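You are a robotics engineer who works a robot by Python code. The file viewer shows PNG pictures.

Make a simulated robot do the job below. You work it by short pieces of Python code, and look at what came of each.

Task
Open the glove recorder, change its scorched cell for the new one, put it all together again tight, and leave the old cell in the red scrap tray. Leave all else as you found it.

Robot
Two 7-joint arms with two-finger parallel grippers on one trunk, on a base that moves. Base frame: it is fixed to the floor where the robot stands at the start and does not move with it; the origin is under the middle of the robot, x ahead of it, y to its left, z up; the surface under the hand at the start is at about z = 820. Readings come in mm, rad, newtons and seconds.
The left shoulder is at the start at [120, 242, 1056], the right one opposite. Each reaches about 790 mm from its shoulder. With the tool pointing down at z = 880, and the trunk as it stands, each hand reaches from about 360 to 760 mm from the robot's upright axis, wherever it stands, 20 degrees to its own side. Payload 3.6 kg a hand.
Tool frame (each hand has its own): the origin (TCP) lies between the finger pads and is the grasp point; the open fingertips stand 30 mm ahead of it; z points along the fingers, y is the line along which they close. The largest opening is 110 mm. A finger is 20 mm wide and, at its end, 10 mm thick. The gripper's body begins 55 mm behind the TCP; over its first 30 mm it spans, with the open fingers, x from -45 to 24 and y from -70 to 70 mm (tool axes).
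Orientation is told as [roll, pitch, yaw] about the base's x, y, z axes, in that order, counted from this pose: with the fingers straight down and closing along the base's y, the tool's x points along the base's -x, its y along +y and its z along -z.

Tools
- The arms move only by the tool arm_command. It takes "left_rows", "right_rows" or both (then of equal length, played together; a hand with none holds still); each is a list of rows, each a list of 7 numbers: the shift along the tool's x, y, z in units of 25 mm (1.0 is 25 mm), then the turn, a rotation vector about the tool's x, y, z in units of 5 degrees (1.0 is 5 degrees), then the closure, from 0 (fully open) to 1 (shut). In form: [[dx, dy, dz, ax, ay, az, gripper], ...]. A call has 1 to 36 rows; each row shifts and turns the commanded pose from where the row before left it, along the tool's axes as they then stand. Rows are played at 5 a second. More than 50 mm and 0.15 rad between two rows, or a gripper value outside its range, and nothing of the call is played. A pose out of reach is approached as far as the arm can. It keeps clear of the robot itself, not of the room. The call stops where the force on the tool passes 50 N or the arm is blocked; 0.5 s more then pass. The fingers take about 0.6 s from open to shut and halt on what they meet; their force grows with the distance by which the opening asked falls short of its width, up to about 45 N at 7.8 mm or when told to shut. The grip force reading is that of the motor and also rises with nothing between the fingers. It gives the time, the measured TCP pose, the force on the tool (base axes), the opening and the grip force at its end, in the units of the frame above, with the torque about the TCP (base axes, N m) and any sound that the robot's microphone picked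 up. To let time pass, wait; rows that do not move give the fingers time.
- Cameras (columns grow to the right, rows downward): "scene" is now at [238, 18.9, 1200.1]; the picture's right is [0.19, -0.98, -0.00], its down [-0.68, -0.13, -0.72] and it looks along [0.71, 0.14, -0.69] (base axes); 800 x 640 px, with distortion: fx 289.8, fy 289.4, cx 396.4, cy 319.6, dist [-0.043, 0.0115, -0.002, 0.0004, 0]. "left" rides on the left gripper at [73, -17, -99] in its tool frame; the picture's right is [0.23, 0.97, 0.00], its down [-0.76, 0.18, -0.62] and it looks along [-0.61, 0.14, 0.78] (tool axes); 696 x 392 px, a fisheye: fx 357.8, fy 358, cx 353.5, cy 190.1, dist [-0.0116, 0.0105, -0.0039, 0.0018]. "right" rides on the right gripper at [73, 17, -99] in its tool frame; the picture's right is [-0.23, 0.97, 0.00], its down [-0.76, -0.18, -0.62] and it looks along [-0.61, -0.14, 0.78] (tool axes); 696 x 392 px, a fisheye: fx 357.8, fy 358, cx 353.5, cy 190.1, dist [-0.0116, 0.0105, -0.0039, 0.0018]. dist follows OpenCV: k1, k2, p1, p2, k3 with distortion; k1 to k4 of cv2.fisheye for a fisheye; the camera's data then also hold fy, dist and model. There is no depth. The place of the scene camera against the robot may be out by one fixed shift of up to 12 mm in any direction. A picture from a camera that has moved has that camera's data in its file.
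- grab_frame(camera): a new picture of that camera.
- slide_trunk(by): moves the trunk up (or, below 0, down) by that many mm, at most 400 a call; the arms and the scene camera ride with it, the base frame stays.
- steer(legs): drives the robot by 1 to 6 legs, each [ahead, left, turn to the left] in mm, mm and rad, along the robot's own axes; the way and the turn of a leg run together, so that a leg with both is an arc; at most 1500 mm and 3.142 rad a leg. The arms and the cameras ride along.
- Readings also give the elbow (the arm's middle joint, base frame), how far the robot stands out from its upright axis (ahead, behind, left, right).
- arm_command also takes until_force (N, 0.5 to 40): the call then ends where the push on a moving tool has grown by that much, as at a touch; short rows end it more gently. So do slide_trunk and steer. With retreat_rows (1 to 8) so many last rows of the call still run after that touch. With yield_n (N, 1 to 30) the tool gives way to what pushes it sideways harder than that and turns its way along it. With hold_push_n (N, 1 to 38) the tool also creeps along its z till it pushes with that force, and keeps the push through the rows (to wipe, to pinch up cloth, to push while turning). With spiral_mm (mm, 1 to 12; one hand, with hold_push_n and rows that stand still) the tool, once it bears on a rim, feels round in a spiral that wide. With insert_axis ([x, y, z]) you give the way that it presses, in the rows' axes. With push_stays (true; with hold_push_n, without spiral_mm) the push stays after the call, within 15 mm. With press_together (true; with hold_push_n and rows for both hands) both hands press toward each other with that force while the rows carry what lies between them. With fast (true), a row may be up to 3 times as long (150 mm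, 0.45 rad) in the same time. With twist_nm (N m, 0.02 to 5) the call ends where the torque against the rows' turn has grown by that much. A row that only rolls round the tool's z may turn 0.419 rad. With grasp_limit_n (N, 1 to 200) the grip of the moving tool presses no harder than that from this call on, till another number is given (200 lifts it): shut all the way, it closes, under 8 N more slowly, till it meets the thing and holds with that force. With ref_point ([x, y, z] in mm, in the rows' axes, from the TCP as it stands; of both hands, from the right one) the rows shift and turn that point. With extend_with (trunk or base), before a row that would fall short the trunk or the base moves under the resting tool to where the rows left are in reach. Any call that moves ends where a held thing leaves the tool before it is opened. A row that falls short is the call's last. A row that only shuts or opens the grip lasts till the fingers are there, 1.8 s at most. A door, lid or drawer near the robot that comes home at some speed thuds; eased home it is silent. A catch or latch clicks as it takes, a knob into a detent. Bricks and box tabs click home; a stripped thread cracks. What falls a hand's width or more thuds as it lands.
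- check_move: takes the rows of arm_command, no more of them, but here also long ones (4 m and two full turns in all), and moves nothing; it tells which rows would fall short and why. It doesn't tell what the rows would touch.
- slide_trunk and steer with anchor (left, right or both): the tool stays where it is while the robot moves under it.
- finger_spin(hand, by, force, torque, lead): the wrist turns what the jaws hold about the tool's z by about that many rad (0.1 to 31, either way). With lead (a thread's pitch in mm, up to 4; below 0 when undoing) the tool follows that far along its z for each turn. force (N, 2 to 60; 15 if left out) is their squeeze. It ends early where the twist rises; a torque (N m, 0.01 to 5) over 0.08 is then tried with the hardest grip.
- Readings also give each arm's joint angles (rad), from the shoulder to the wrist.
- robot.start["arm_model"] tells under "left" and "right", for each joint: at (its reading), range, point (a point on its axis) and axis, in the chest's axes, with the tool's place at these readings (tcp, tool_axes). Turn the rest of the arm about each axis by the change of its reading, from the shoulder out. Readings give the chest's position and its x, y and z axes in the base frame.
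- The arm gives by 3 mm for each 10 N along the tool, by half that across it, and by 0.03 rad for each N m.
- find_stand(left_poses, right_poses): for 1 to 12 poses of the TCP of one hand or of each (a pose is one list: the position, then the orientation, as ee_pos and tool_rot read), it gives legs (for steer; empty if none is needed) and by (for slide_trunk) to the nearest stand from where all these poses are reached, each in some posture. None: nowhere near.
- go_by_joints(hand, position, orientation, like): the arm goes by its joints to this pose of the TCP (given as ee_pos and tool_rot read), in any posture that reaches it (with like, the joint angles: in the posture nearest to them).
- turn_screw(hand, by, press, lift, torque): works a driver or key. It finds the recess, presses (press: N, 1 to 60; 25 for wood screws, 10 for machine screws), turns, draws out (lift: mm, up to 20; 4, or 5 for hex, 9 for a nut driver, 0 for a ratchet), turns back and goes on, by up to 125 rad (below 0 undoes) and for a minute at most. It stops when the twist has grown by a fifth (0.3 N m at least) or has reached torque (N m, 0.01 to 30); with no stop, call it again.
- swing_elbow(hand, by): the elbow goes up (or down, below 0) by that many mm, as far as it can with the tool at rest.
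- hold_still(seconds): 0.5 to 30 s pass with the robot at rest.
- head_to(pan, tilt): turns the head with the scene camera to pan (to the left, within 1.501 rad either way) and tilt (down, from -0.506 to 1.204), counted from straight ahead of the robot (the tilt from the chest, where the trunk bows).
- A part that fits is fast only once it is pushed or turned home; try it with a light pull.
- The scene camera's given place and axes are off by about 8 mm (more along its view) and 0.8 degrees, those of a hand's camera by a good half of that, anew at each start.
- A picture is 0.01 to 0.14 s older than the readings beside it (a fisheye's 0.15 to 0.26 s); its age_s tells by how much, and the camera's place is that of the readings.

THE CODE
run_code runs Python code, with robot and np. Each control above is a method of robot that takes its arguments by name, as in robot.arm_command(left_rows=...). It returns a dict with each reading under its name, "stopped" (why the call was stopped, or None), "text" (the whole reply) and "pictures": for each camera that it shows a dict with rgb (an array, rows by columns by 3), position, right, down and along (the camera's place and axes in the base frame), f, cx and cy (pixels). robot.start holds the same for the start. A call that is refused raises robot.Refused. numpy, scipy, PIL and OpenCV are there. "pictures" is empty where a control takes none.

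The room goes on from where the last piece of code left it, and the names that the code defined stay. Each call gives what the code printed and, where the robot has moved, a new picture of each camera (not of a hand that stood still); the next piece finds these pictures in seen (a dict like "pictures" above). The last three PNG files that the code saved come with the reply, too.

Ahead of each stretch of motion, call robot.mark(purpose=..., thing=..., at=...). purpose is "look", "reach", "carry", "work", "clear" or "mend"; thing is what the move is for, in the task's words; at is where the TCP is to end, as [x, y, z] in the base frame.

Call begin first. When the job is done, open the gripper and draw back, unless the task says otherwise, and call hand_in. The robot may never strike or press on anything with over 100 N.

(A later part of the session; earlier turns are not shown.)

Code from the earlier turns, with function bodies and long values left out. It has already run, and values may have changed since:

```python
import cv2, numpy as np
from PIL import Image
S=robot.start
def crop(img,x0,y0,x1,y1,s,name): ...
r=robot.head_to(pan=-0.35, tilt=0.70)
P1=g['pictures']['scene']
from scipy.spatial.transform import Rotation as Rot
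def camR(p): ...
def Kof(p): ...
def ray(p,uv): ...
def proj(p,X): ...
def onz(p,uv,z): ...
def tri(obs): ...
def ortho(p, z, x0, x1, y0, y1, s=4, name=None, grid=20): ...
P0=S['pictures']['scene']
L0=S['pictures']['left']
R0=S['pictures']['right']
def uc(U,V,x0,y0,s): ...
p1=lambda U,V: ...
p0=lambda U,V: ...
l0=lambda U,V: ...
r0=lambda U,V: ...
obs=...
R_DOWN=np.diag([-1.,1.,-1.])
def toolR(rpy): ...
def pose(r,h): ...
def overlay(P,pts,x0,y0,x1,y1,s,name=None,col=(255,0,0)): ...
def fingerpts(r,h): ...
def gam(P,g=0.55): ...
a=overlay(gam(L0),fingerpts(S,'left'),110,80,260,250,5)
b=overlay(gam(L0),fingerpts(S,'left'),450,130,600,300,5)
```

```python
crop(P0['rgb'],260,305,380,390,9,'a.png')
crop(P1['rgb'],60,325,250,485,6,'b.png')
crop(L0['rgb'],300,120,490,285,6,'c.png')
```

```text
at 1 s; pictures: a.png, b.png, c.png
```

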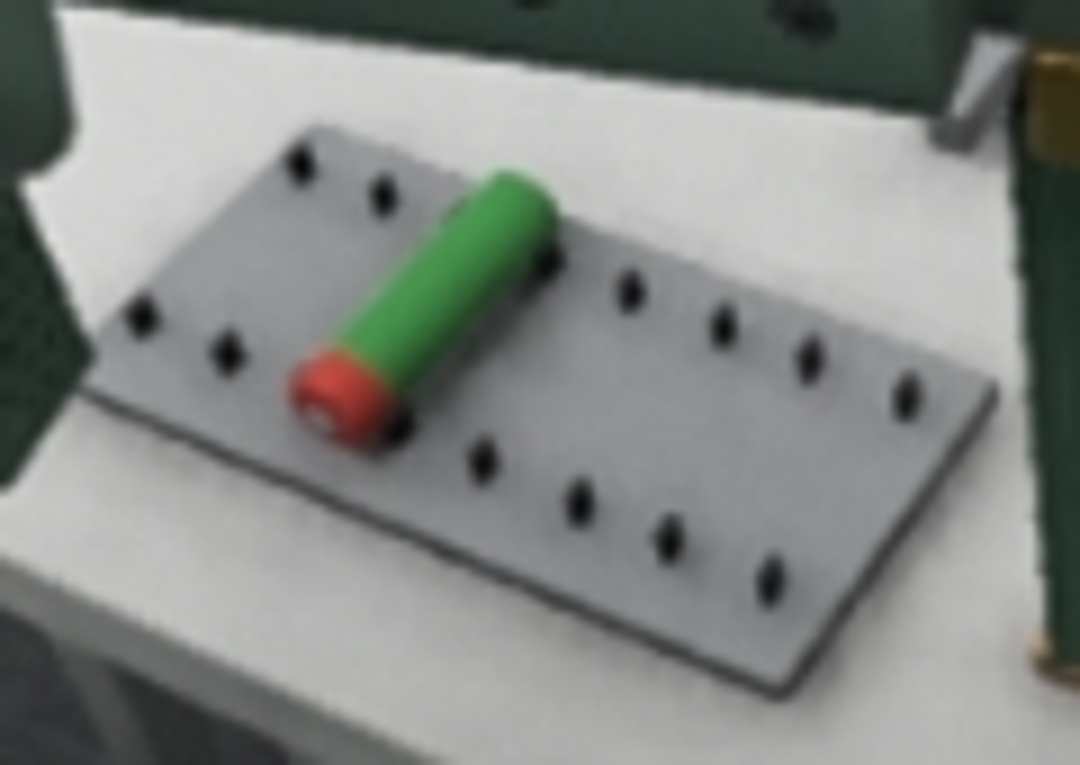

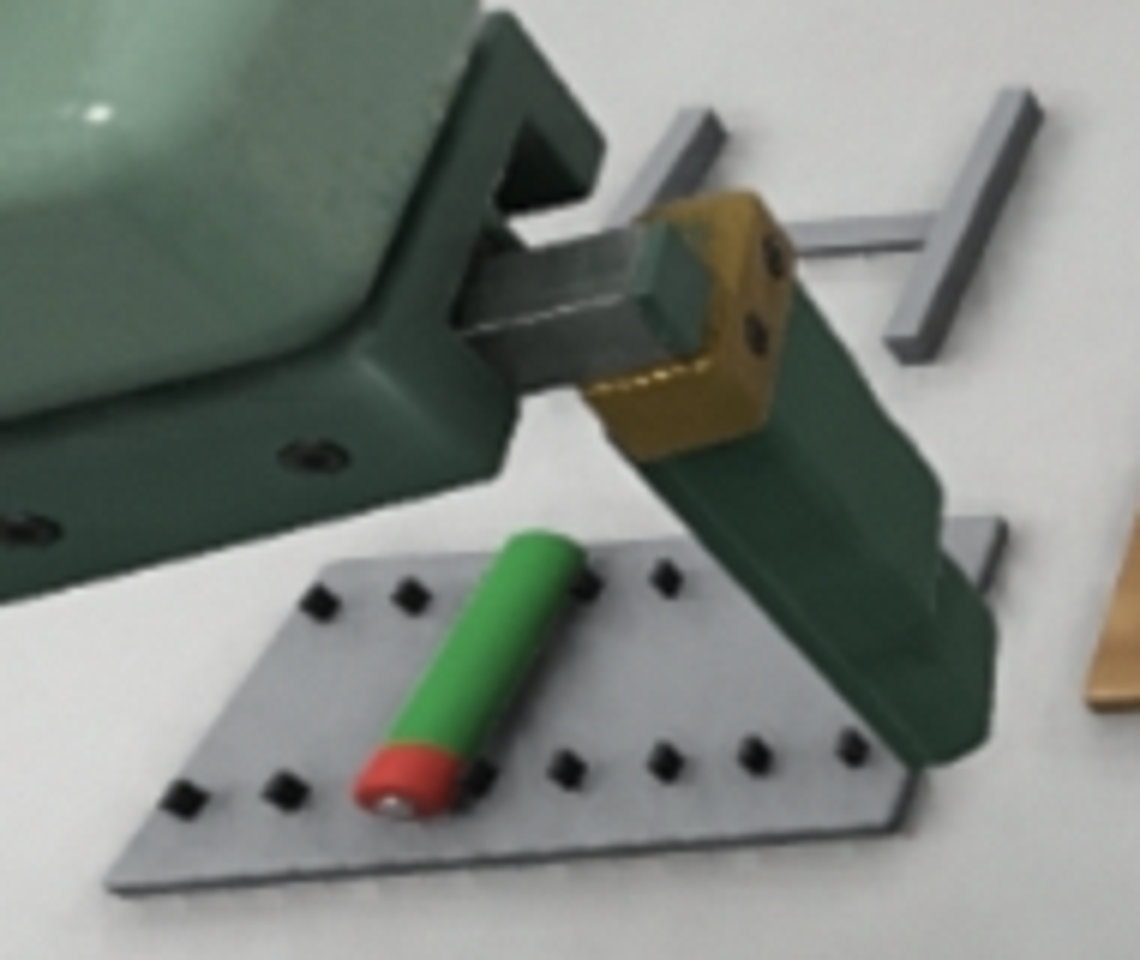

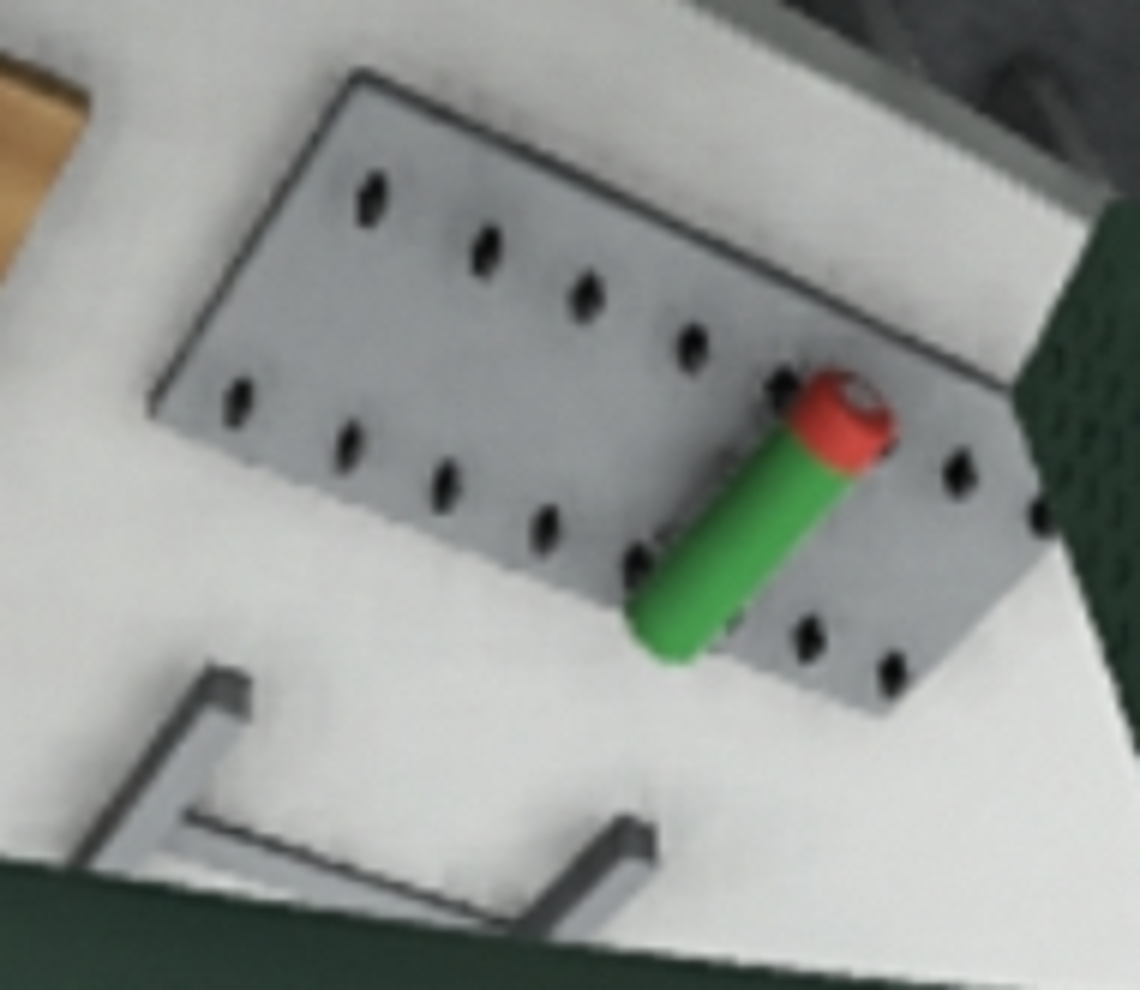

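```python
from scipy.optimize import least_squares
import copy
VIEWS={'P0':(P0,'scene',S),'P1':(P1,'scene',r),'L0':(L0,'left',S),'R0':(R0,'right',S)}
OBS=[]  # (view, name, uv, sigma)
def add(view,cr,d,sig=0.5):
    for k,(U,V) in d.items(): OBS.append((view,k,uc(U,V,*cr),sig))
add('P1',(230,255,6),dict(FL=(197,744),FR=(861,695),BL=(282,464),BR=(847,427),woodFR=(1073,1036),woodFL=(67,1116),antL=(424,335),antR=(641,321),led=(349,903),cFL=(137,842),cbFL=(211,982),cbFR=(940,922)))
add('P0',(260,220,4),dict(FL=(614,453),FR=(1036,594),BL=(702,306),BR=(1072,414),woodFR=(1082,868),woodFL=(462,630),antL=(827,258),antR=(972,297),led=(657,579),cbFL=(561,589),cbFR=(1012,760)))
add('L0',(60,30,3),dict(FL=(531,530),FR=(89,342),BR=(92,545),woodFR=(134,68),woodFL=(764,324),led=(502,374),cbFR=(177,175),cbFL=(642,371)))
add('R0',(140,40,2),dict(FR=(767,347),woodFR=(623,126),woodFL=(1027,183),cbFR=(686,204)))
add('P0',(545,395,5),dict(pF0=(188,337),pF1=(404,421),pF2=(641,513),pF3=(903,618),pB0=(191,149),pB2=(599,297),pB3=(830,380),plFL=(73,384),plFR=(1076,797),plBL=(99,57),plBR=(910,338)))
add('P1',(415,360,7),dict(pF1=(504,432),pF2=(731,405),pF3=(951,381),pB1=(424,213),pB2=(631,193),pB3=(833,173),plFL=(180,580),plFR=(1104,475),plBL=(89,167)))
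add('R0',(155,50,5),dict(pF0=(1090,226),pF1=(768,219),pF2=(461,218),pF3=(181,230),pB0=(1069,526),pB1=(778,519),pB2=(498,512),plFL=(1254,88),plFR=(46,103),plBL=(1192,633)))
add('P0',(260,305,9),dict(kF0=(770,580),kF1=(669,539),kF2=(580,503),kF3=(484,462),kF6=(228,353),kF7=(142,316),kB0=(906,397),kB1=(810,360),kB2=(724,326),kB3=(630,292),kB6=(383,196),kB7=(301,164),nub=(318,415)))
add('P1',(60,325,6),dict(kF0=(852,747),kF1=(756,755),kF2=(666,762),kF3=(567,769),kF6=(287,791),kF7=(185,799),kB3=(667,579),kB6=(411,596),kB7=(320,603),nub=(393,804)))
add('L0',(300,120,6),dict(kF0=(372,198),kF1=(486,250),kF2=(587,297),kF3=(692,347),kF6=(959,473),kB0=(239,402),kB1=(349,446),kB2=(446,486),kB3=(545,529),kB6=(809,638),kB7=(892,674),nub=(858,393)))
# finger tip corners: name '@hand,sx,sy'
add('R0',(110,110,5),{'@right,1,-1':(533,110),'@right,-1,-1':(620,292)})
add('R0',(470,55,5),{'@right,1,1':(105,107),'@right,-1,1':(115,325)})
add('L0',(110,80,5),{'@left,1,-1':(601,96),'@left,-1,-1':(592,290)})
add('L0',(450,130,5),{'@left,1,1':(172,118),'@left,-1,1':(94,278)})
add('P0',(545,395,5),{'@right,-1,-1':(984,342)},1.0)
add('P1',(415,360,7),{'@right,-1,-1':(838,105)},1.0)
CAL={c:np.zeros(6) for c in('scene','left','right')}
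def fix(P,cam,d=None):
    d=CAL[cam] if d is None else d
    R=camR(P);Q=dict(P);R2=R@Rot.from_rotvec(d[3:]).as_matrix()
    Q['position']=P['position']+R@d[:3];Q['right'],Q['down'],Q['along']=R2[:,0],R2[:,1],R2[:,2];return Q
PTS={}
SAMEZ=[['FL','FR','BL','BR'],['pF0','pF1','pF2','pF3','pB0','pB1','pB2','pB3'],['plFL','plFR','plBL','plBR'],['woodFL','woodFR'],['kF0','kF1','kF2','kF3','kF6','kF7','kB0','kB1','kB2','kB3','kB6','kB7'],['cbFL','cbFR']]
FING=np.array([10.,30.,0.])
def BA(verbose=True,vs=(0.3,0.0007)):
    global FING
    cnt={}
    for v,k,uv,s in OBS:
        if k[0]!='@': cnt.setdefault(k,[]).append((v,uv))
    names=[k for k in cnt if len(cnt[k])>1]
    for k in names:
        if k not in PTS: PTS[k]=tri([(fix(VIEWS[v][0],VIEWS[v][1]),uv) for v,uv in cnt[k]])[0]
    cams=['scene','left','right'];vn=list(VIEWS)
    x0=np.r_[np.concatenate([CAL[c] for c in cams]),FING,np.zeros(6*len(vn)),np.concatenate([PTS[k] for k in names])]
    idx={k:i for i,k in enumerate(names)};o=21+6*len(vn)
    byv={v:[ob for ob in OBS if ob[0]==v and (ob[1][0]=='@' or ob[1] in idx)] for v in vn}
    def res(x,lab=False):
        X=x[o:].reshape(-1,3);out=[];labs=[]
        for j,v in enumerate(vn):
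            P,c,rd=VIEWS[v];d=x[6*cams.index(c):6*cams.index(c)+6];dv=x[21+6*j:27+6*j]
            if not byv[v]: 
                out.append(dv);continue
            Q=fix(P,c,d+dv);W=[]
            for _,k,uv,s in byv[v]:
                if k[0]=='@':
                    h,sx,sy=k[1:].split(',');q=np.array([int(sx)*x[18],int(sy)*(rd[h+'_finger_gap']/2+x[20]),x[19]])
                    if h==c:
                        Rc=camR(P);Rt=Rc@NOMR[h].T;t=P['position']-Rt@NOMT[h]
                    else: t,Rt=pose(rd,h)
                    W.append(t+Rt@q)
                else: W.append(X[idx[k]])
            e=(proj(Q,W)-np.array([ob[2] for ob in byv[v]]))
            if lab: labs+=[(v,ob[1],ee) for ob,ee in zip(byv[v],e)]
            out.append((e/np.array([ob[3] for ob in byv[v]])[:,None]).ravel())
            out.append(dv/np.r_[[vs[0]]*3,[vs[1]]*3])
        out.append(x[0:6]/np.r_[8,8,10,[0.012]*3]);out.append(x[6:12]/np.r_[4,4,5,[0.006]*3]);out.append(x[12:18]/np.r_[4,4,5,[0.006]*3])
        out.append((x[18:21]-[10,30,0])/[1,0.5,0.5])
        for g in SAMEZ:
            z=np.array([X[idx[k],2] for k in g if k in idx])
            if len(z)>1: out.append((z-z.mean())/0.2)
        return labs if lab else np.concatenate(out)
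    sol=least_squares(res,x0,loss='soft_l1',x_scale='jac');x=sol.x
    for i,c in enumerate(cams): CAL[c]=x[6*i:6*i+6].copy()
    FING=x[18:21].copy()
    cov=np.linalg.pinv(sol.jac.T@sol.jac);sd=np.sqrt(np.diag(cov))
    for k in names: PTS[k]=x[o+3*idx[k]:o+3*idx[k]+3].copy()
    if verbose:
        for i,c in enumerate(cams): print(c,CAL[c][:3],np.round(np.degrees(CAL[c][3:]),2).tolist(),'sd',sd[6*i:6*i+3])
        print('fing',FING,'cost',sol.cost)
        L=res(x,True);print('rms',np.sqrt(np.mean([e@e for _,_,e in L])));print([(v,k,e.round(1).tolist()) for v,k,e in L if np.linalg.norm(e)>1.0])
    return {k:sd[o+3*idx[k]:o+3*idx[k]+3] for k in names}
def orth(M):
    u,_,vt=np.linalg.svd(M);return u@vt
NOMR={'right':orth(np.array([[-0.2275,0.9738,0],[-0.7620,-0.1780,-0.6226],[-0.6063,-0.1416,0.7825]]).T),'left':orth(np.array([[0.2275,0.9738,0],[-0.7620,0.1780,-0.6226],[-0.6063,0.1416,0.7825]]).T)}
NOMT={'right':np.array([73,17,-99.5]),'left':np.array([73,-17,-99.5])}
sd=BA()
for k in PTS: print(k,PTS[k],sd[k])
```

```text
scene [-6.6 -8.9 -5. ] [-0.34, 0.45, 0.19] sd [1.1 1.4 1.2]
left [-1.7 -2.2 -0.1] [0.11, -0.06, -0.17] sd [0.6 0.8 1.4]
right [ 1.6  3.5 11.7] [-0.29, -0.29, -0.64] sd [0.6 0.8 1.3]
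fing [ 9.4 29.9  0.3] cost 36.509090408947856
rms 0.44770881927236644
[('P0', 'woodFR', [-0.5, 2.1]), ('P0', '@right,-1,-1', [-0.3, -1.5]), ('R0', 'woodFR', [0.0, 1.5])]
FL [526.9  53.8 907.1] [1.4 0.6 1.7]
FR [489.9 -89.2 907.2] [1.2 0.5 1.7]
BL [615.6  30.2 907.1] [2.  0.8 1.7]
BR [ 577.8 -112.5  907.1] [1.7 0.9 1.7]
woodFR [ 437.5 -123.2  823. ] [1.4 0.6 2.1]
woodFL [497.9 108.3 823. ] [1.6 0.9 2.2]
antL [601.3 -13.8 948.8] [7.2 0.8 5.4]
antR [584.4 -64.8 951.4] [6.8 1.5 5.3]
led [505.9  32.7 864.8] [1.9 0.7 2.6]
cbFL [517.2  71.7 833.6] [1.6 0.7 2. ]
cbFR [ 471.9 -100.4  833.6] [1.3 0.6 2. ]
pF0 [ 415.4 -185.   826.9] [1.1 0.7 1.9]
pF1 [ 403.  -233.6  826.9] [1.  0.8 1.9]
pF2 [ 390.2 -282.2  826.9] [1.  1.1 1.9]
pF3 [ 377.6 -331.   826.9] [0.9 1.3 1.9]
pB0 [ 469.9 -199.4  826.9] [1.3 0.8 1.9]
pB2 [ 444.5 -296.5  826.9] [1.2 1.2 1.9]
pB3 [ 431.7 -345.1  826.9] [1.2 1.5 1.9]
plFL [ 399.6 -155.7  822.8] [1.1 0.6 2.1]
plFR [ 349.3 -348.6  822.9] [1.  1.6 2.1]
plBL [ 499.6 -182.3  822.8] [1.6 0.8 2.1]
pB1 [ 457.5 -248.1  826.9] [1.3 1.  1.9]
kF0 [498.9 156.5 830.7] [2.1 1.  3.1]
kF1 [504.3 177.3 830.7] [2.1 1.2 3.1]
kF2 [509.3 196.5 830.7] [2.2 1.3 3.1]
kF3 [515.  217.6 830.7] [2.2 1.5 3.1]
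kF6 [530.5 276.5 830.7] [2.4 1.9 3.1]
kF7 [536.1 297.7 830.7] [2.5 2.  3.1]
kB0 [545.  144.2 830.7] [2.5 1.  3.1]
kB1 [550.2 165.2 830.7] [2.6 1.1 3.1]
kB2 [555.3 184.4 830.7] [2.6 1.2 3.1]
kB3 [560.9 205.1 830.7] [2.6 1.4 3.1]
kB6 [576.5 264.4 830.7] [2.8 1.9 3.1]
kB7 [582.1 285.2 830.7] [2.9 2.  3.1]
nub [512.  246.1 839.9] [3.5 2.8 4.9]
at 1 s; pictures: none, as the robot has not moved
```

```python
F=lambda v:fix(VIEWS[v][0],VIEWS[v][1])
def T(*a): return tri([(F(v),uv) for v,uv in a])
print('sheetTL',T(('P0',uc(340,64,530,150,5)),('P1',(377.2,172.6))))
print('sheetBL',T(('P0',uc(22,955,530,150,5)),('P1',uc(950,490,230,255,6))), onz(F('P1'),uc(950,490,230,255,6),820))
print('cFL top',T(('P1',uc(137,842,230,255,6)),('P0',uc(562,497,260,220,4)),('L0',uc(604,479,60,30,3))))
print('cFR top',T(('P1',uc(935,787,230,255,6)),('P0',uc(1062,669,260,220,4)),('L0',uc(79,259,60,30,3)),('R0',uc(729,287,140,40,2))))
ortho(F('P1'),907,470,640,-140,80,s=5,name='a.png',grid=10)
ortho(F('L0'),907,470,640,-140,80,s=5,name='b.png',grid=10)
ortho(F('P1'),820,330,980,-520,480,s=1.3,name='c.png',grid=50)
```

```text
sheetTL (array([ 795.7, -200.8, 1076.9]), [0.5, 0.5])
sheetBL (array([ 650. , -166.3,  800.8]), [1.0, 1.0]) [[ 632.4 -160.1  820. ]]
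cFL top (array([518.6,  71.2, 889.1]), [0.9, 1.3, 0.4])
cFR top (array([ 471.8, -100.5,  891.6]), [1.0, 0.4, 0.7, 0.2])
at 1 s; pictures: a.png, b.png, c.png
```

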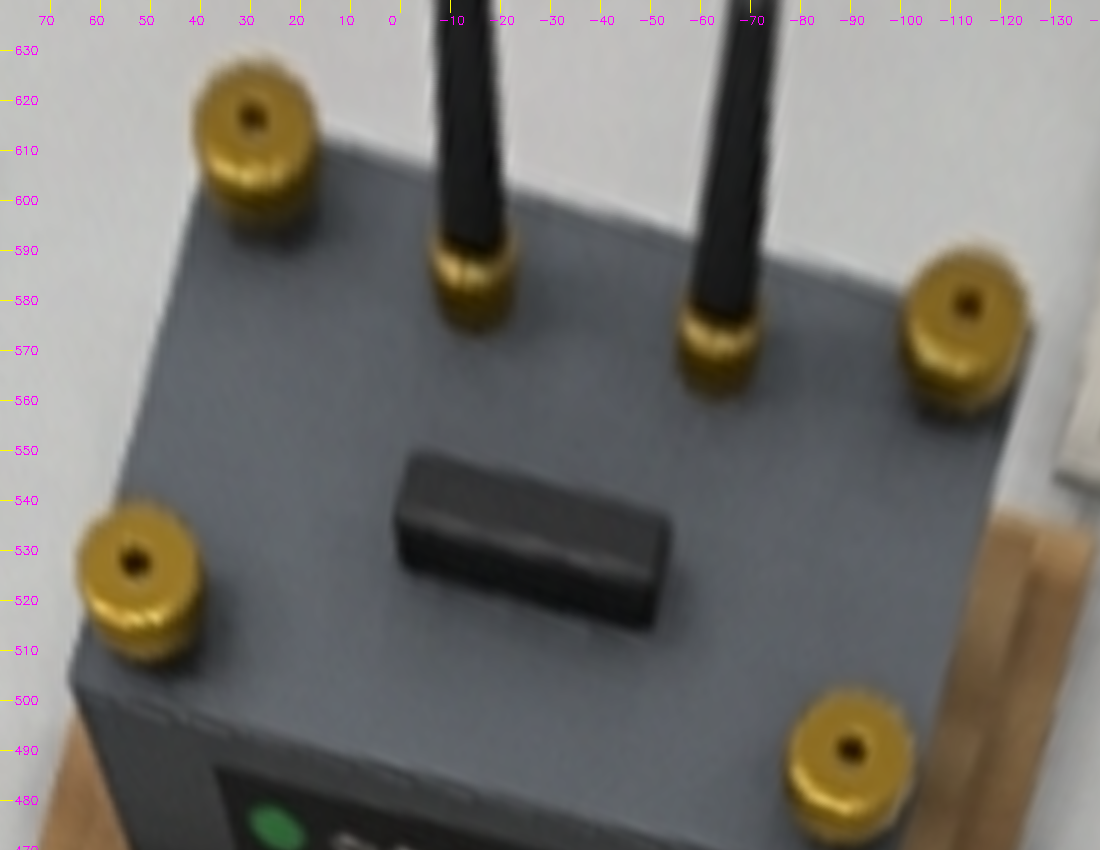

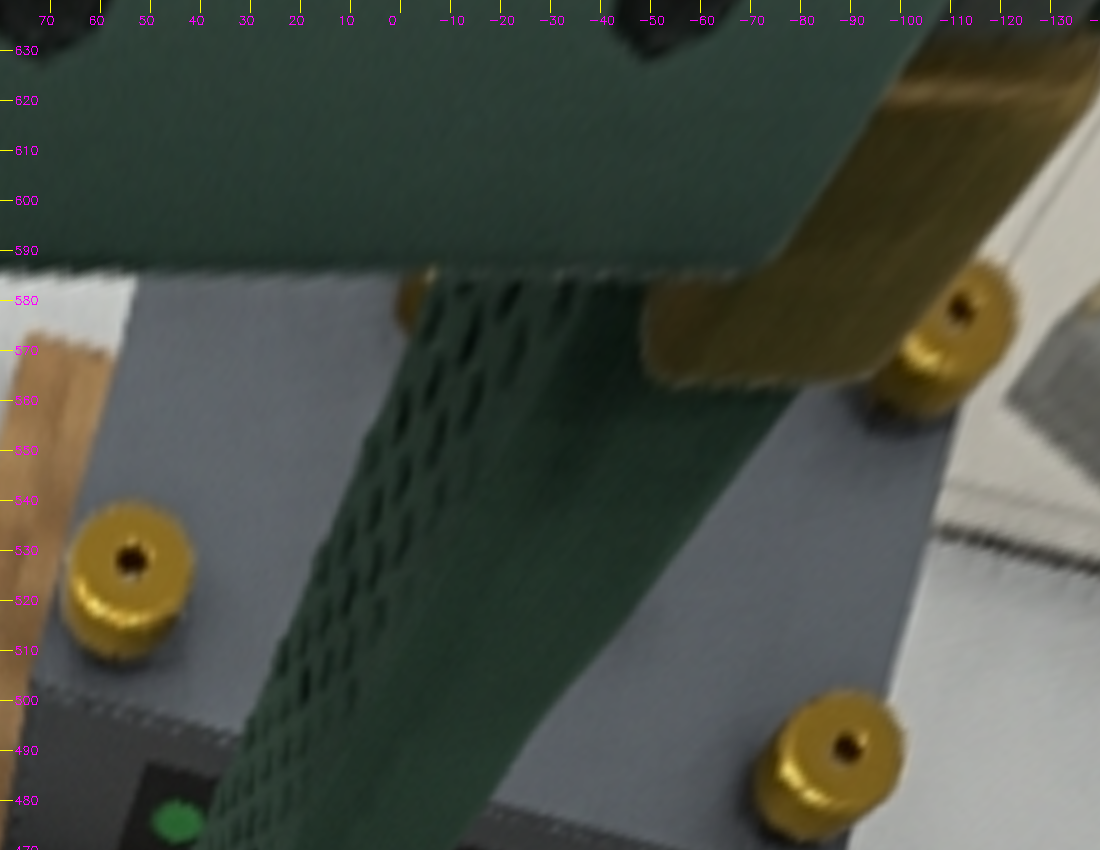

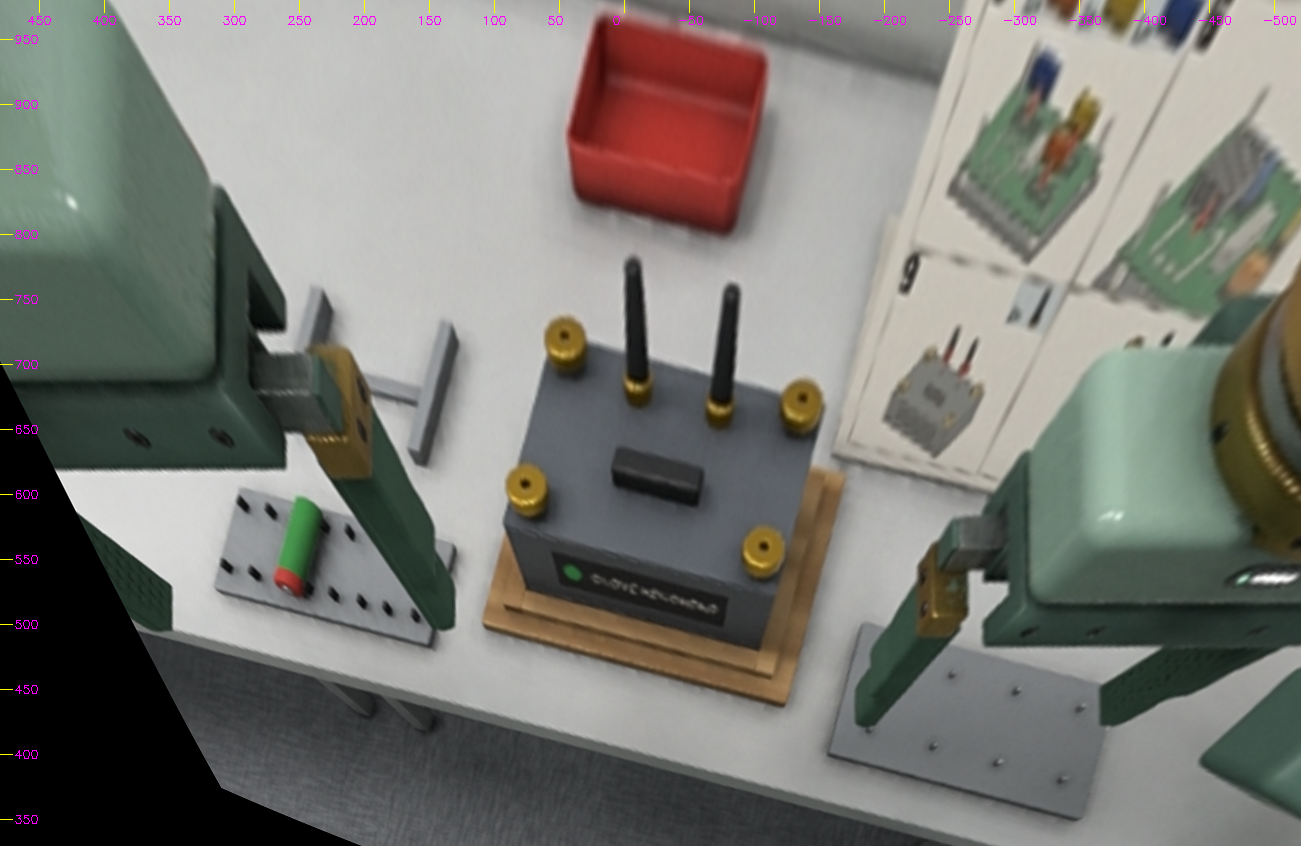

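```python
from scipy.spatial.transform import Slerp
YAW=np.radians(-14.5)
LAST=r
GRIP={'left':0.0,'right':0.0}
def RY(deg,roll=0,pitch=0): return toolR(np.radians([roll,pitch,deg]))
def cl(mm): return float(np.clip(1-mm/110.,0,1))
def blend(pts,rad):
    pts=[np.array(p,float) for p in pts];out=[pts[0]]
    for i in range(1,len(pts)-1):
        a,b,c=pts[i-1],pts[i],pts[i+1];la,lc=np.linalg.norm(b-a),np.linalg.norm(c-b)
        rr=rad[i-1] if hasattr(rad,'__len__') else rad
        if la<1e-6 or lc<1e-6: out.append(b);continue
        p0=b+(a-b)/la*min(rr,la*0.5);p2=b+(c-b)/lc*min(rr,lc*0.5)
        for t in np.linspace(0,1,15): out.append((1-t)**2*p0+2*t*(1-t)*b+t*t*p2)
    out.append(pts[-1]);return np.array(out)
def plan(h,way,R1=None,g1=None,v=28,rad=30,n=None,rot=(0,1),gr=(0,1),start=None,rv=None,w=0.12):
    t0,R0_=start if start is not None else pose(LAST,h)
    R1=R0_ if R1 is None else R1
    C=blend([t0]+list(way),rad);s=np.r_[0,np.cumsum(np.linalg.norm(np.diff(C,axis=0),axis=1))];Ltot=s[-1]
    if rv is None: rv=Rot.from_matrix(R0_.T@R1).as_rotvec()
    ang=np.linalg.norm(rv)
    def prof(n):
        k=np.arange(n)+.5;w_=np.minimum(1,np.minimum(k,n-k)/min(3,n/2.));return np.cumsum(w_)/w_.sum()
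    def frac(u,ab):
        return np.clip((u-ab[0])/(ab[1]-ab[0]),0,1)
    if n is None:
        n=2
        while n<36:
            u=np.r_[0,prof(n)]
            if np.max(np.diff(u))*Ltot<=v and np.max(np.diff(frac(u,rot)))*ang<=w: break
            n+=1
    u=prof(n);g0=GRIP[h];g1=g0 if g1 is None else g1
    rows=[];t,R=t0,R0_
    for ui in u:
        p=np.array([np.interp(ui*Ltot,s,C[:,j]) for j in range(3)]) if Ltot>1e-9 else t0
        Rn=R0_@Rot.from_rotvec(rv*frac(ui,rot)).as_matrix()
        d=R.T@(p-t)/25;a=np.degrees(Rot.from_matrix(R.T@Rn).as_rotvec())/5
        rows.append([float(x) for x in np.r_[d,a,g0+(g1-g0)*frac(ui,gr)]]);t,R=p,Rn
    return rows
def show(r,hs=('left','right')):
    for h in hs:
        print(h,r[h+'_ee_pos'],np.degrees(r[h+'_tool_rot']).round(2).tolist(),'F',r[h+'_force'],'T',r[h+'_wrist_torque'],'gap',r[h+'_finger_gap'],'gf',r[h+'_grasp_force'],'j',r[h+'_joint angles'])
    known=set(S.keys())
    print('t',r['t'],'stopped',r['stopped'],{k:v for k,v in r.items() if k not in known})
def run(left=None,right=None,quiet=False,**kw):
    global LAST
    a={}
    if left is not None: a['left_rows']=left
    if right is not None: a['right_rows']=right
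    r=robot.arm_command(**a,**kw);LAST=r
    if left is not None: GRIP['left']=left[-1][6]
    if right is not None: GRIP['right']=right[-1][6]
    if not quiet: show(r,[h for h,x in(('left',left),('right',right)) if x is not None])
    return r
def snap(name,cam):
    g=robot.grab_frame(camera=cam);VIEWS[name]=(g['pictures'][cam],cam,LAST);return VIEWS[name][0]
rr=plan('right',[[490,-89,988]],RY(-45),cl(50));ll=plan('left',[[490,280,1010]],RY(-14.5),n=len(rr))
print(len(rr));print(robot.check_move(left_rows=ll,right_rows=rr)['text'])
# reach tests for later
for h in('left','right'):
  for pit in (0,-25):
    print(h,pit,robot.check_move(**{h+'_rows':plan(h,[[650,0,1020],[845,-30,875]],RY(-14.5,0,pit))})['text'])
print(onz(F('P1'),[(765,430),(655,322)],820))
```

```text
10
left hand would fall short: row 8, 9, 10 (row 8: joint 7 at its end (1 is at the shoulder); short by 15.0 mm and 0.017 rad; another posture of the arm reaches the last pose; with extend_with the robot looks for a place from which the rows are in reach)
left 0 left hand would fall short: row 11, 12, 13, 14, 15, 16, 17, 18, 19, 20, 21 (row 11: joint 7 at its end (1 is at the shoulder); short by 24.0 mm and 0.017 rad; no clear posture reaches the last pose from here; it does with the base 200.0 mm ahead and 0.0 to the left and the trunk moved by -150.0; with extend_with the robot looks for a place from which the rows are in reach)
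left -25 left hand would fall short: row 14, 15, 16, 17, 18, 19, 20, 21 (row 14: joint 7 at its end (1 is at the shoulder); short by 10.0 mm and 0.0 rad; no clear posture reaches the last pose from here; it does with the base 100.0 mm ahead and 0.0 to the left and the trunk moved by -150.0; with extend_with the robot looks for a place from which the rows are in reach)
right 0 right hand would fall short: row 14, 15, 16, 17, 18, 19, 20, 21, 22, 23 (row 14: joint 7 at its end (1 is at the shoulder); short by 14.0 mm and 0.0 rad; no clear posture reaches the last pose from here; it does with the base 200.0 mm ahead and 0.0 to the left and the trunk moved by -150.0; with extend_with the robot looks for a place from which the rows are in reach)
right -25 right hand would fall short: row 18, 19, 20, 21, 22, 23 (row 18: joint 7 at its end (1 is at the shoulder); short by 24.0 mm and 0.017 rad; no clear posture reaches the last pose from here; it does with the base 100.0 mm ahead and 0.0 to the left and the trunk moved by -150.0; with extend_with the robot looks for a place from which the rows are in reach)
[[ 240.8 -619.9  820. ]
 [ 471.6 -709.5  820. ]]
at 1 s; pictures: scene
```

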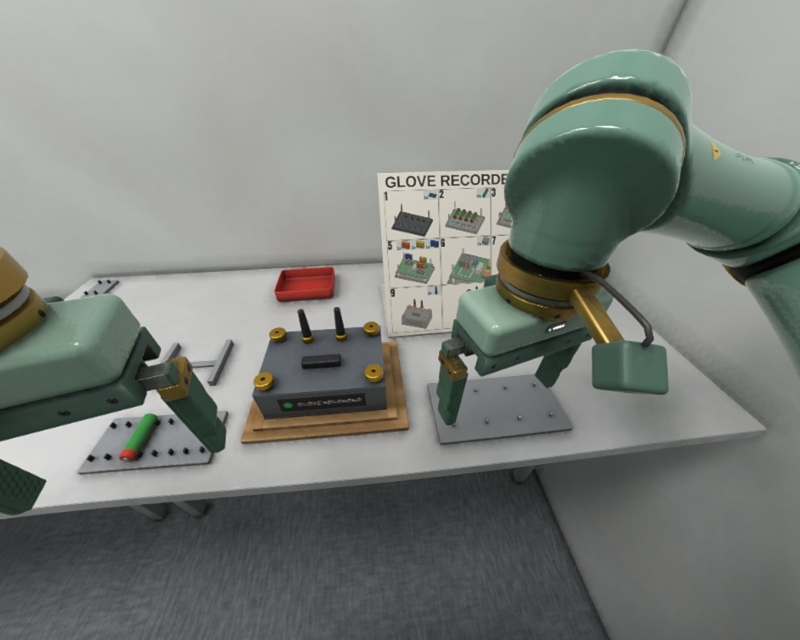

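```python
AM=S['arm_model']
def fk(h,q,cp,cR):
    m=AM[h];R=np.eye(3);t=np.zeros(3);pts=[]
    for i in range(7):
        p=np.array(m['point'][i]);a=np.array(m['axis'][i]);a/=np.linalg.norm(a)
        pts.append(R@p+t)
        Ri=Rot.from_rotvec(a*(q[i]-m['at'][i])).as_matrix()
        t=t+R@(p-Ri@p);R=R@Ri
    return cp+cR@(R@np.array(m['tcp'])+t), cR@R@np.array(m['tool_axes']).T, cp+np.array(pts)@cR.T
def ik(h,t,Rt,q0,cp,cR):
    lo,hi=np.array(AM[h]['range']).T
    def f(q):
        p,R,_=fk(h,q,cp,cR);return np.r_[p-t,200*Rot.from_matrix(orth(R)@Rt.T).as_rotvec(),0.3*(q[:6]-q0[:6])]
    s=least_squares(f,np.clip(q0,lo+.06,hi-.06),bounds=(lo+.05,hi-.05));return s.x,np.linalg.norm(s.fun[:6])
cp0=np.array(S['chest position']);cR0=np.array(S['chest axes']).T
print(fk('left',S['left_joint angles'],cp0,cR0)[0])
tests=[('right','FR',[490,-89,925],-60,0),('right','FR hi',[490,-89,990],-14.5,0),('right','FL',[527,54,925],-60,0),('right','BL',[616,30,960],-60,0),('right','pegB0',[470,-199,860],-60,0),('right','pegB3',[432,-345,860],-60,0),('right','cover',[552,-29,1030],-104.5,0),('right','tray',[840,-40,870],-14.5,-30),
('left','cell',[535,245,862],165.5,0),('left','cell',[535,245,862],-14.5,0),('left','slot',[552,-29,870],-14.5,0),('left','slotR',[540,-75,870],-14.5,0),('left','slot',[552,-29,870],165.5,0),('left','stand',[690,190,880],75.5,0),('left','stand',[690,190,880],-14.5,0),('left','stand',[690,190,960],165.5,0),('left','tray',[840,-15,870],-14.5,-30)]
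for st in ([0,0,0],[100,0,0],[120,30,0],[120,20,-14.5]):
    Rz=Rot.from_euler('z',st[2],degrees=True).as_matrix();cp=Rz@cp0+[st[0],st[1],0];cR=Rz@cR0;print('stand',st)
    for h,n,t,y,pit in tests:
        q0=np.array(S[h+'_joint angles']);q0[6]+=np.radians(y)*(1 if h=='left' else -1)
        q,e=ik(h,np.array(t,float),RY(y,0,pit),q0,cp,cR);print('  ',h,n,y,np.round(q,2).tolist(),round(e,1))
print(robot.find_stand(left_poses=[[535,245,862,0,0,2.89],[552,-29,870,0,0,-0.253],[840,-15,870,0,-0.52,-0.253]],right_poses=[[490,-89,925,0,0,-1],[470,-199,860,0,0,-1],[616,30,960,0,0,-1]])['text'])
```

```text
[ 391.7  126.2 1028.9]
stand [0, 0, 0]
   right FR -60 [1.91, 0.49, -1.45, 1.87, -2.2, 2.1, -1.43] 0.0
   right FR hi -14.5 [2.05, 0.47, -1.41, 1.8, -2.13, 2.21, -2.31] 0.0
   right FL -60 [1.94, 0.02, -1.49, 1.35, -2.21, 2.06, -1.45] 0.0
   right BL -60 [2.01, -0.1, -1.51, 0.83, -2.21, 2.12, -1.88] 0.0
   right pegB0 -60 [1.75, 0.86, -1.46, 2.09, -2.28, 1.99, -1.53] 0.0
   right pegB3 -60 [1.73, 1.35, -1.45, 2.19, -2.22, 1.93, -1.88] 0.0
   right cover -104.5 [2.14, 0.2, -1.46, 1.33, -2.14, 2.26, -0.96] 0.0
   right tray -14.5 [1.8, -0.24, -1.6, 0.19, -2.26, 1.14, -2.66] 49.8
   left cell 165.5 [2.02, 0.86, -1.81, 1.82, -2.02, 1.73, 0.16] 0.0
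   left cell -14.5 [2.11, 0.84, -1.92, 1.82, -1.94, 1.65, -2.95] 0.0
   left slot -14.5 [1.98, 0.06, -1.74, 1.32, -1.94, 1.74, -2.69] 0.0
   left slotR -14.5 [1.98, -0.07, -1.74, 1.22, -1.93, 1.74, -2.66] 0.0
   left slot 165.5 [1.98, 0.06, -1.74, 1.32, -1.94, 1.74, 0.45] 0.0
   left stand 75.5 [1.96, 0.3, -1.79, 0.84, -1.94, 1.82, -1.88] 0.0
   left stand -14.5 [2.2, 0.36, -2.21, 1.22, -1.57, 1.34, -2.95] 42.9
   left stand 165.5 [2.1, 0.26, -1.82, 0.76, -1.93, 1.99, -0.44] 0.0
   left tray -14.5 [1.87, -0.23, -2.08, 0.33, -1.57, 0.89, -2.95] 55.1
stand [100, 0, 0]
   right FR -60 [1.89, 0.53, -1.39, 2.24, -2.14, 2.11, -1.1] 0.0
   right FR hi -14.5 [2.03, 0.51, -1.3, 2.17, -2.03, 2.21, -1.97] 0.0
   right FL -60 [1.93, 0.07, -1.46, 1.75, -2.18, 2.06, -1.1] 0.0
   right BL -60 [2.0, 0.1, -1.46, 1.45, -2.17, 2.12, -1.46] 0.0
   right pegB0 -60 [2.01, 0.96, -1.77, 2.46, -2.11, 1.76, -1.15] 1.8
   right pegB3 -60 [2.79, 1.62, -2.52, 2.46, -2.2, 1.96, -1.87] 14.7
   right cover -104.5 [2.13, 0.3, -1.36, 1.77, -2.06, 2.26, -0.6] 0.0
   right tray -14.5 [1.82, -0.01, -1.58, 0.82, -2.52, 1.55, -2.44] 0.0
   left cell 165.5 [2.06, 1.05, -1.82, 2.24, -2.08, 1.75, 0.39] 0.0
   left cell -14.5 [2.06, 1.05, -1.82, 2.24, -2.08, 1.75, -2.75] 0.0
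   left slot -14.5 [2.01, 0.14, -1.72, 1.76, -1.97, 1.71, -2.32] 0.0
   left slotR -14.5 [2.0, -0.0, -1.71, 1.65, -1.95, 1.71, -2.28] 0.0
   left slot 165.5 [2.01, 0.14, -1.72, 1.76, -1.97, 1.71, 0.82] 0.0
   left stand 75.5 [2.02, 0.61, -1.78, 1.54, -1.97, 1.76, -1.47] 0.0
   left stand -14.5 [2.29, 0.51, -2.2, 1.55, -1.57, 1.42, -2.95] 2.8
   left stand 165.5 [2.18, 0.59, -1.77, 1.49, -1.93, 1.93, -0.01] 0.0
   left tray -14.5 [1.87, -0.04, -1.71, 0.78, -2.11, 1.23, -2.82] 0.0
stand [120, 30, 0]
   right FR -60 [1.88, 0.64, -1.37, 2.36, -2.12, 2.11, -1.09] 0.0
   right FR hi -14.5 [2.02, 0.62, -1.27, 2.28, -1.99, 2.22, -1.96] 0.0
   right FL -60 [1.92, 0.16, -1.44, 1.91, -2.17, 2.07, -1.04] 0.0
   right BL -60 [1.99, 0.21, -1.44, 1.62, -2.16, 2.13, -1.4] 0.0
   right pegB0 -60 [2.55, 0.91, -2.39, 2.46, -1.79, 1.34, -1.14] 18.7
   right pegB3 -60 [2.87, 1.89, -2.47, 2.46, -2.49, 2.35, -2.26] 16.1
   right cover -104.5 [2.13, 0.4, -1.33, 1.9, -2.03, 2.27, -0.56] 0.0
   right tray -14.5 [1.82, 0.15, -1.58, 1.09, -2.57, 1.62, -2.37] 0.0
   left cell 165.5 [2.05, 0.98, -1.81, 2.31, -2.07, 1.73, 0.54] 0.0
   left cell -14.5 [2.05, 0.98, -1.81, 2.31, -2.07, 1.73, -2.61] 0.0
   left slot -14.5 [2.01, 0.05, -1.71, 1.74, -1.96, 1.7, -2.25] 0.0
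   left slotR -14.5 [2.01, -0.1, -1.7, 1.61, -1.94, 1.7, -2.22] 0.0
   left slot 165.5 [2.01, 0.05, -1.71, 1.73, -1.96, 1.7, 0.9] 0.0
   left stand 75.5 [2.03, 0.58, -1.77, 1.62, -1.97, 1.76, -1.35] 0.0
   left stand -14.5 [2.03, 0.58, -1.77, 1.62, -1.97, 1.76, -2.92] 0.0
   left stand 165.5 [2.18, 0.56, -1.75, 1.57, -1.91, 1.92, 0.11] 0.0
   left tray -14.5 [1.88, -0.08, -1.73, 0.84, -2.14, 1.25, -2.72] 0.0
stand [120, 20, -14.5]
   right FR -60 [1.91, 0.27, -1.42, 2.08, -2.15, 2.08, -1.23] 0.0
   right FR hi -14.5 [2.04, 0.26, -1.33, 2.01, -2.04, 2.18, -2.1] 0.0
   right FL -60 [1.95, -0.2, -1.46, 1.58, -2.17, 2.04, -1.24] 0.0
   right BL -60 [2.02, -0.22, -1.46, 1.21, -2.16, 2.1, -1.61] 0.0
   right pegB0 -60 [1.75, 0.67, -1.49, 2.31, -2.28, 2.01, -1.38] 0.0
   right pegB3 -60 [1.72, 1.24, -1.45, 2.39, -2.24, 1.95, -1.83] 0.0
   right cover -104.5 [2.15, 0.02, -1.36, 1.59, -2.05, 2.22, -0.73] 0.0
   right tray -14.5 [1.8, -0.35, -1.57, 0.56, -2.45, 1.39, -2.54] 18.0
   left cell 165.5 [2.73, 1.43, -2.52, 2.46, -2.05, 1.75, 0.44] 12.3
   left cell -14.5 [2.73, 1.43, -2.52, 2.46, -2.05, 1.75, -2.71] 12.3
   left slot -14.5 [2.02, 0.43, -1.73, 2.06, -2.0, 1.71, -2.05] 0.0
   left slotR -14.5 [2.01, 0.28, -1.72, 1.95, -1.99, 1.7, -2.01] 0.0
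   left slot 165.5 [2.02, 0.43, -1.73, 2.06, -2.0, 1.71, 1.09] 0.0
   left stand 75.5 [2.09, 1.06, -1.82, 1.91, -2.04, 1.8, -1.3] 0.0
   left stand -14.5 [2.09, 1.06, -1.82, 1.91, -2.04, 1.8, -2.87] 0.0
   left stand 165.5 [2.27, 1.04, -1.8, 1.86, -2.0, 2.01, 0.15] 0.0
   left tray -14.5 [1.93, 0.46, -1.77, 1.38, -2.3, 1.33, -2.47] 0.0
legs: [[225.0, 0.0, 0.0], [0.0, 0.0, -0.262]]
by: 200.0
at 1 s; pictures: scene
```

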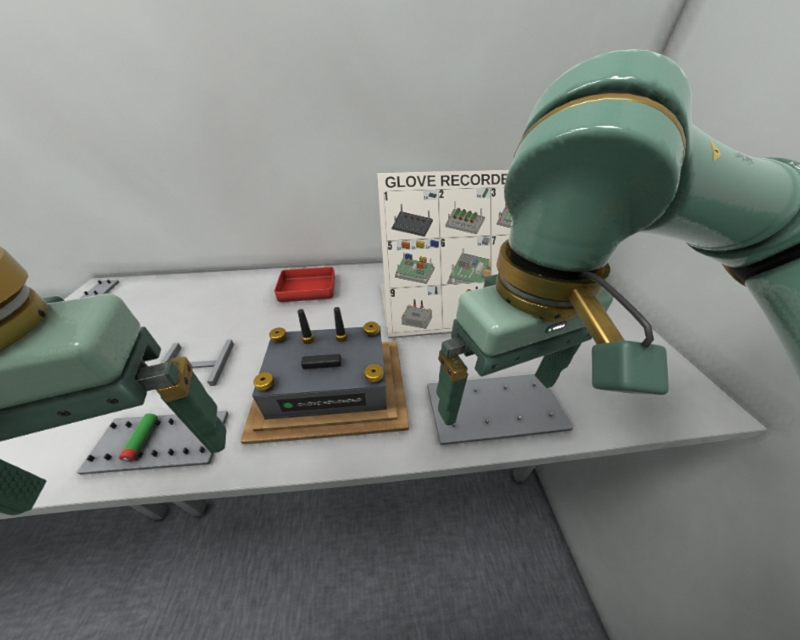

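```python
tests=[('right','FR',[490,-89,925],-60,0),('right','BL',[616,30,960],-60,0),('right','pB0',[470,-199,900],-60,0),('right','pB1',[457,-248,900],-60,0),('right','pB2',[444,-296,900],-60,0),('right','pB3',[432,-345,900],-60,0),('right','pF0',[415,-185,900],-60,0),
('left','cell',[535,245,900],165.5,0),('left','slotR',[540,-75,870],-14.5,0),('left','stand',[690,190,900],75.5,0),('left','tray',[840,-15,870],0,-30),('left','trayhi',[800,-10,950],0,-30)]
print([t[1] for t in tests])
for st in ([60,0,-5],[70,-20,-5],[80,0,-7],[80,-20,-7],[90,-20,-9],[80,-30,-4],[100,0,-10],[70,-40,-7]):
    Rz=Rot.from_euler('z',st[2],degrees=True).as_matrix();cp=Rz@cp0+[st[0],st[1],0];cR=Rz@cR0;o=[]
    for h,n,t,y,pit in tests:
        q0=np.array(S[h+'_joint angles']);q0[6]+=np.radians(y)*(1 if h=='left' else -1)
        q,e=ik(h,np.array(t,float),RY(y,0,pit),q0,cp,cR);o.append('%.2f%s'%(q[3],'!' if e>1 else ''))
    print(st,o)
print(onz(F('P1'),[uc(268,215,230,255,6),uc(615,198,230,255,6),uc(622,75,230,255,6),uc(315,95,230,255,6)],845))
print(onz(F('P1'),[uc(290,278,230,255,6),uc(615,257,230,255,6)],820))
```

```text
['FR', 'BL', 'pB0', 'pB1', 'pB2', 'pB3', 'pF0', 'cell', 'slotR', 'stand', 'tray', 'trayhi']
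[60, 0, -5] ['2.00', '1.08', '2.23', '2.30', '2.33', '2.33', '2.42', '2.16', '1.62', '1.43', '0.48', '0.94']
[70, -20, -5] ['2.00', '1.06', '2.25', '2.33', '2.38', '2.39', '2.44', '2.19', '1.72', '1.49', '0.75', '1.09']
[80, 0, -7] ['2.04', '1.14', '2.27', '2.34', '2.38', '2.38', '2.46', '2.26', '1.74', '1.58', '0.86', '1.16']
[80, -20, -7] ['2.00', '1.06', '2.25', '2.34', '2.39', '2.40', '2.44', '2.26', '1.80', '1.59', '0.94', '1.22']
[90, -20, -9] ['2.00', '1.05', '2.26', '2.34', '2.39', '2.41', '2.44', '2.32', '1.88', '1.68', '1.10', '1.34']
[80, -30, -4] ['2.03', '1.12', '2.30', '2.38', '2.44', '2.45', '2.46!', '2.21', '1.77', '1.53', '0.84', '1.15']
[100, 0, -10] ['2.05', '1.16', '2.29', '2.36', '2.40', '2.41', '2.46!', '2.38', '1.87', '1.74', '1.14', '1.37']
[70, -40, -7] ['1.92', '0.89', '2.20', '2.29', '2.35', '2.38', '2.38', '2.21', '1.83', '1.54', '0.93', '1.21']
[[ 836.4   38.5  845. ]
 [ 801.8  -86.   845. ]
 [ 891.2 -106.2  845. ]
 [ 920.1   16.   845. ]]
[[829.6  37.3 820. ]
 [799.5 -82.  820. ]]
at 1 s; pictures: none, as the robot has not moved
```

```python
Uv=np.array([np.cos(YAW),np.sin(YAW),0]);Vv=np.array([-np.sin(YAW),np.cos(YAW),0])
uvz=lambda X:np.c_[np.atleast_2d(X)@Uv,np.atleast_2d(X)@Vv,np.atleast_2d(X)[:,2]]
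crop(gam(P1)['rgb'],480,300,800,640,3,'a.png')
print(uvz(onz(F('P1'),[(548,490),(575,560),(602,632)],0)))
print(uvz(onz(F('P1'),[(765,430),(700,370),(655,330)],820)))
for st in ([0,0,0],[75,-8,-7],[85,15,-8]):
  Rz=Rot.from_euler('z',st[2],degrees=True).as_matrix();cp=Rz@cp0+[st[0],st[1],0];cR=Rz@cR0
  for h,n,t,y,pit in tests[:7]+[('right','pF1',[403,-234,900],-60,0)]:
    q0=np.array(S[h+'_joint angles']);q0[6]+=np.radians(y)*(1 if h=='left' else -1)
    q,e=ik(h,np.array(t,float),RY(y,0,pit),q0,cp,cR);print(st,n,round(q[3],2),uvz(fk(h,q,cp,cR)[2][3]))
```

```text
[[ 577.1 -599.5    0. ]
 [ 359.5 -583.6    0. ]
 [ 195.2 -567.8    0. ]]
[[ 388.3 -539.9  820. ]
 [ 503.5 -547.4  820. ]
 [ 610.9 -548.7  820. ]]
[0, 0, 0] FR 1.87 [[ 486.6 -250.  1075.4]]
[0, 0, 0] BL 0.83 [[ 456.4  -70.6 1107.2]]
[0, 0, 0] pB0 2.08 [[ 450.4 -357.3 1056. ]]
[0, 0, 0] pB1 2.15 [[ 421.  -400.7 1055.4]]
[0, 0, 0] pB2 2.18 [[ 385.9 -437.5 1056.1]]
[0, 0, 0] pB3 2.18 [[ 347.5 -466.8 1057.7]]
[0, 0, 0] pF0 2.29 [[ 447.4 -362.5 1054.8]]
[0, 0, 0] pF1 2.36 [[ 412.6 -410.7 1054.9]]
[75, -8, -7] FR 2.0 [[ 536.5 -247.6 1076.9]]
[75, -8, -7] BL 1.08 [[ 510.3  -92.3 1108.8]]
[75, -8, -7] pB0 2.25 [[ 501.1 -362.4 1055.7]]
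[75, -8, -7] pB1 2.32 [[ 468.7 -410.7 1054.6]]
[75, -8, -7] pB2 2.36 [[ 427.6 -452.4 1055.1]]
[75, -8, -7] pB3 2.37 [[ 380.4 -485.3 1057.1]]
[75, -8, -7] pF0 2.43 [[ 503.9 -357.  1054.6]]
[75, -8, -7] pF1 2.46 [[ 451.7 -399.6 1167.2]]
[85, 15, -8] FR 2.06 [[ 533.2 -247.9 1075.8]]
[85, 15, -8] BL 1.19 [[ 519.6  -94.7 1108.2]]
[85, 15, -8] pB0 2.28 [[ 488.2 -361.8 1055.1]]
[85, 15, -8] pB1 2.34 [[ 451.4 -408.  1054.5]]
[85, 15, -8] pB2 2.37 [[ 407.2 -446.1 1055.6]]
[85, 15, -8] pB3 2.36 [[ 359.2 -474.1 1057.9]]
[85, 15, -8] pF0 2.46 [[ 485.9 -361.1 1094.2]]
[85, 15, -8] pF1 2.46 [[ 431.4 -393.3 1178.4]]
at 1 s; pictures: a.png
```

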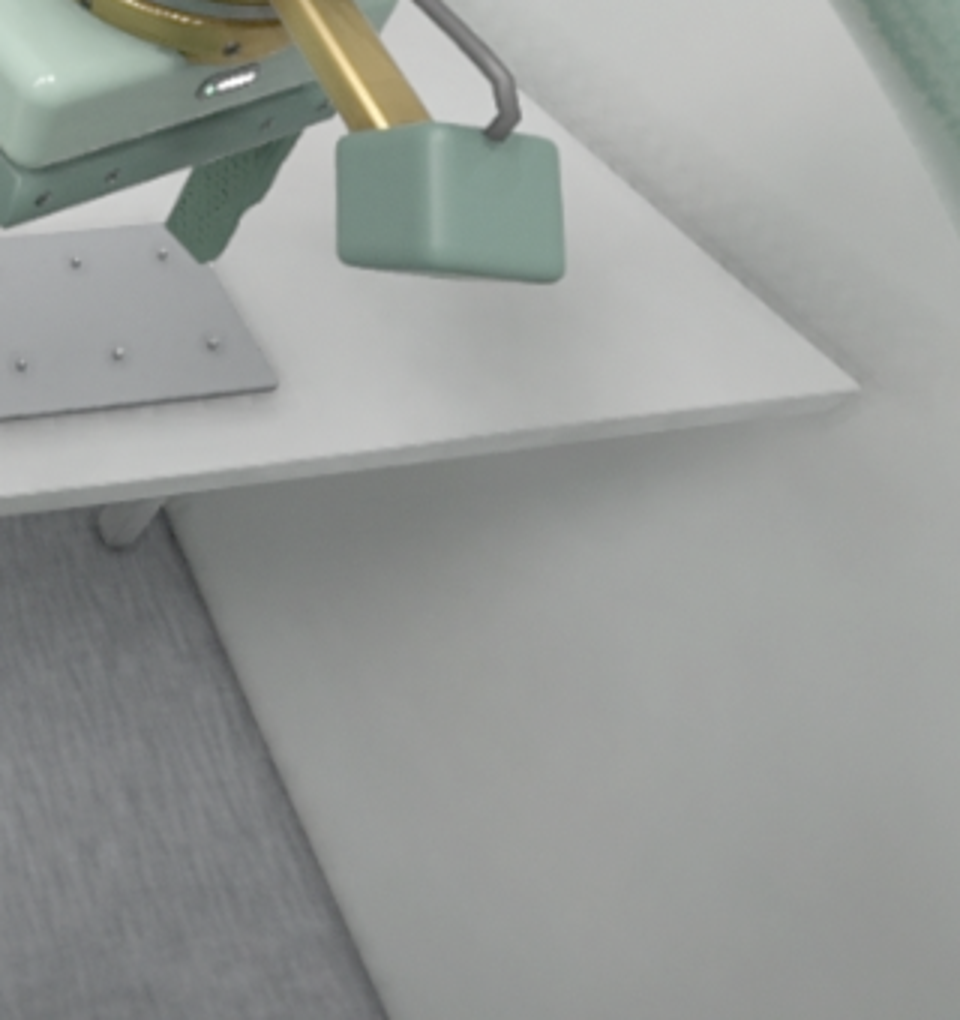

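```python
robot.mark(purpose="reach", thing="glove recorder (step up to the bench)", at=[410,-226,993])
LAST=robot.steer(legs=[[68,0,-0.10]])
print(LAST['text'])
P2=snap('P2','scene');L1=snap('L1','left');R1=snap('R1','right')
rr=plan('right',[[490,-89,988]],RY(-50),cl(50));ll=plan('left',[[520,275,1010]],RY(40),n=len(rr))
print(len(rr));print(robot.check_move(left_rows=ll,right_rows=rr)['text'])
for pit in (-25,-35):
    print(pit,robot.check_move(left_rows=plan('left',[[650,0,1020],[845,-25,875]],RY(0,0,pit)))['text'])
```

```text
t: 3.4
left_ee_pos: [470.6, 82.8, 1029.1]
left_tool_rot: [-0.001, 0.0, -0.101]
left_force: [0.5, -0.3, 0.4]
left_wrist_torque: [0.01, 0.02, 0.01]
left_finger_gap: 109.7
left_grasp_force: 0.0
left_joint angles: [2.353, 0.663, -1.524, 2.154, -1.717, 2.014, -2.292]
left_elbow: [459.3, 369.2, 1185.4]
right_ee_pos: [413.3, -227.6, 992.3]
right_tool_rot: [0.0, 0.001, -0.1]
right_force: [-0.1, -0.2, 1.1]
right_wrist_torque: [-0.01, 0.0, 0.02]
right_finger_gap: 110.3
right_grasp_force: 0.1
right_joint angles: [2.032, 0.881, -1.237, 2.367, -1.97, 2.274, -2.409]
right_elbow: [355.3, -497.2, 1105.4]
trunk travel left (down, up): [-175.0, 588.0]
robot x, y, heading: [71.0, -0.5, -0.097]
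stands out: [451.0, 315.0, 472.0, 534.0]
chest position: [169.0, -13.6, 1061.3]
chest axes: [[0.9548, -0.0952, -0.2816], [0.0992, 0.9951, 0.0], [0.2802, -0.0279, 0.9595]]
head pan, tilt: [-0.353, 0.702]
10
every row is in reach
-25 every row is in reach
-35 every row is in reach
at 3 s; pictures: scene, right, left
```

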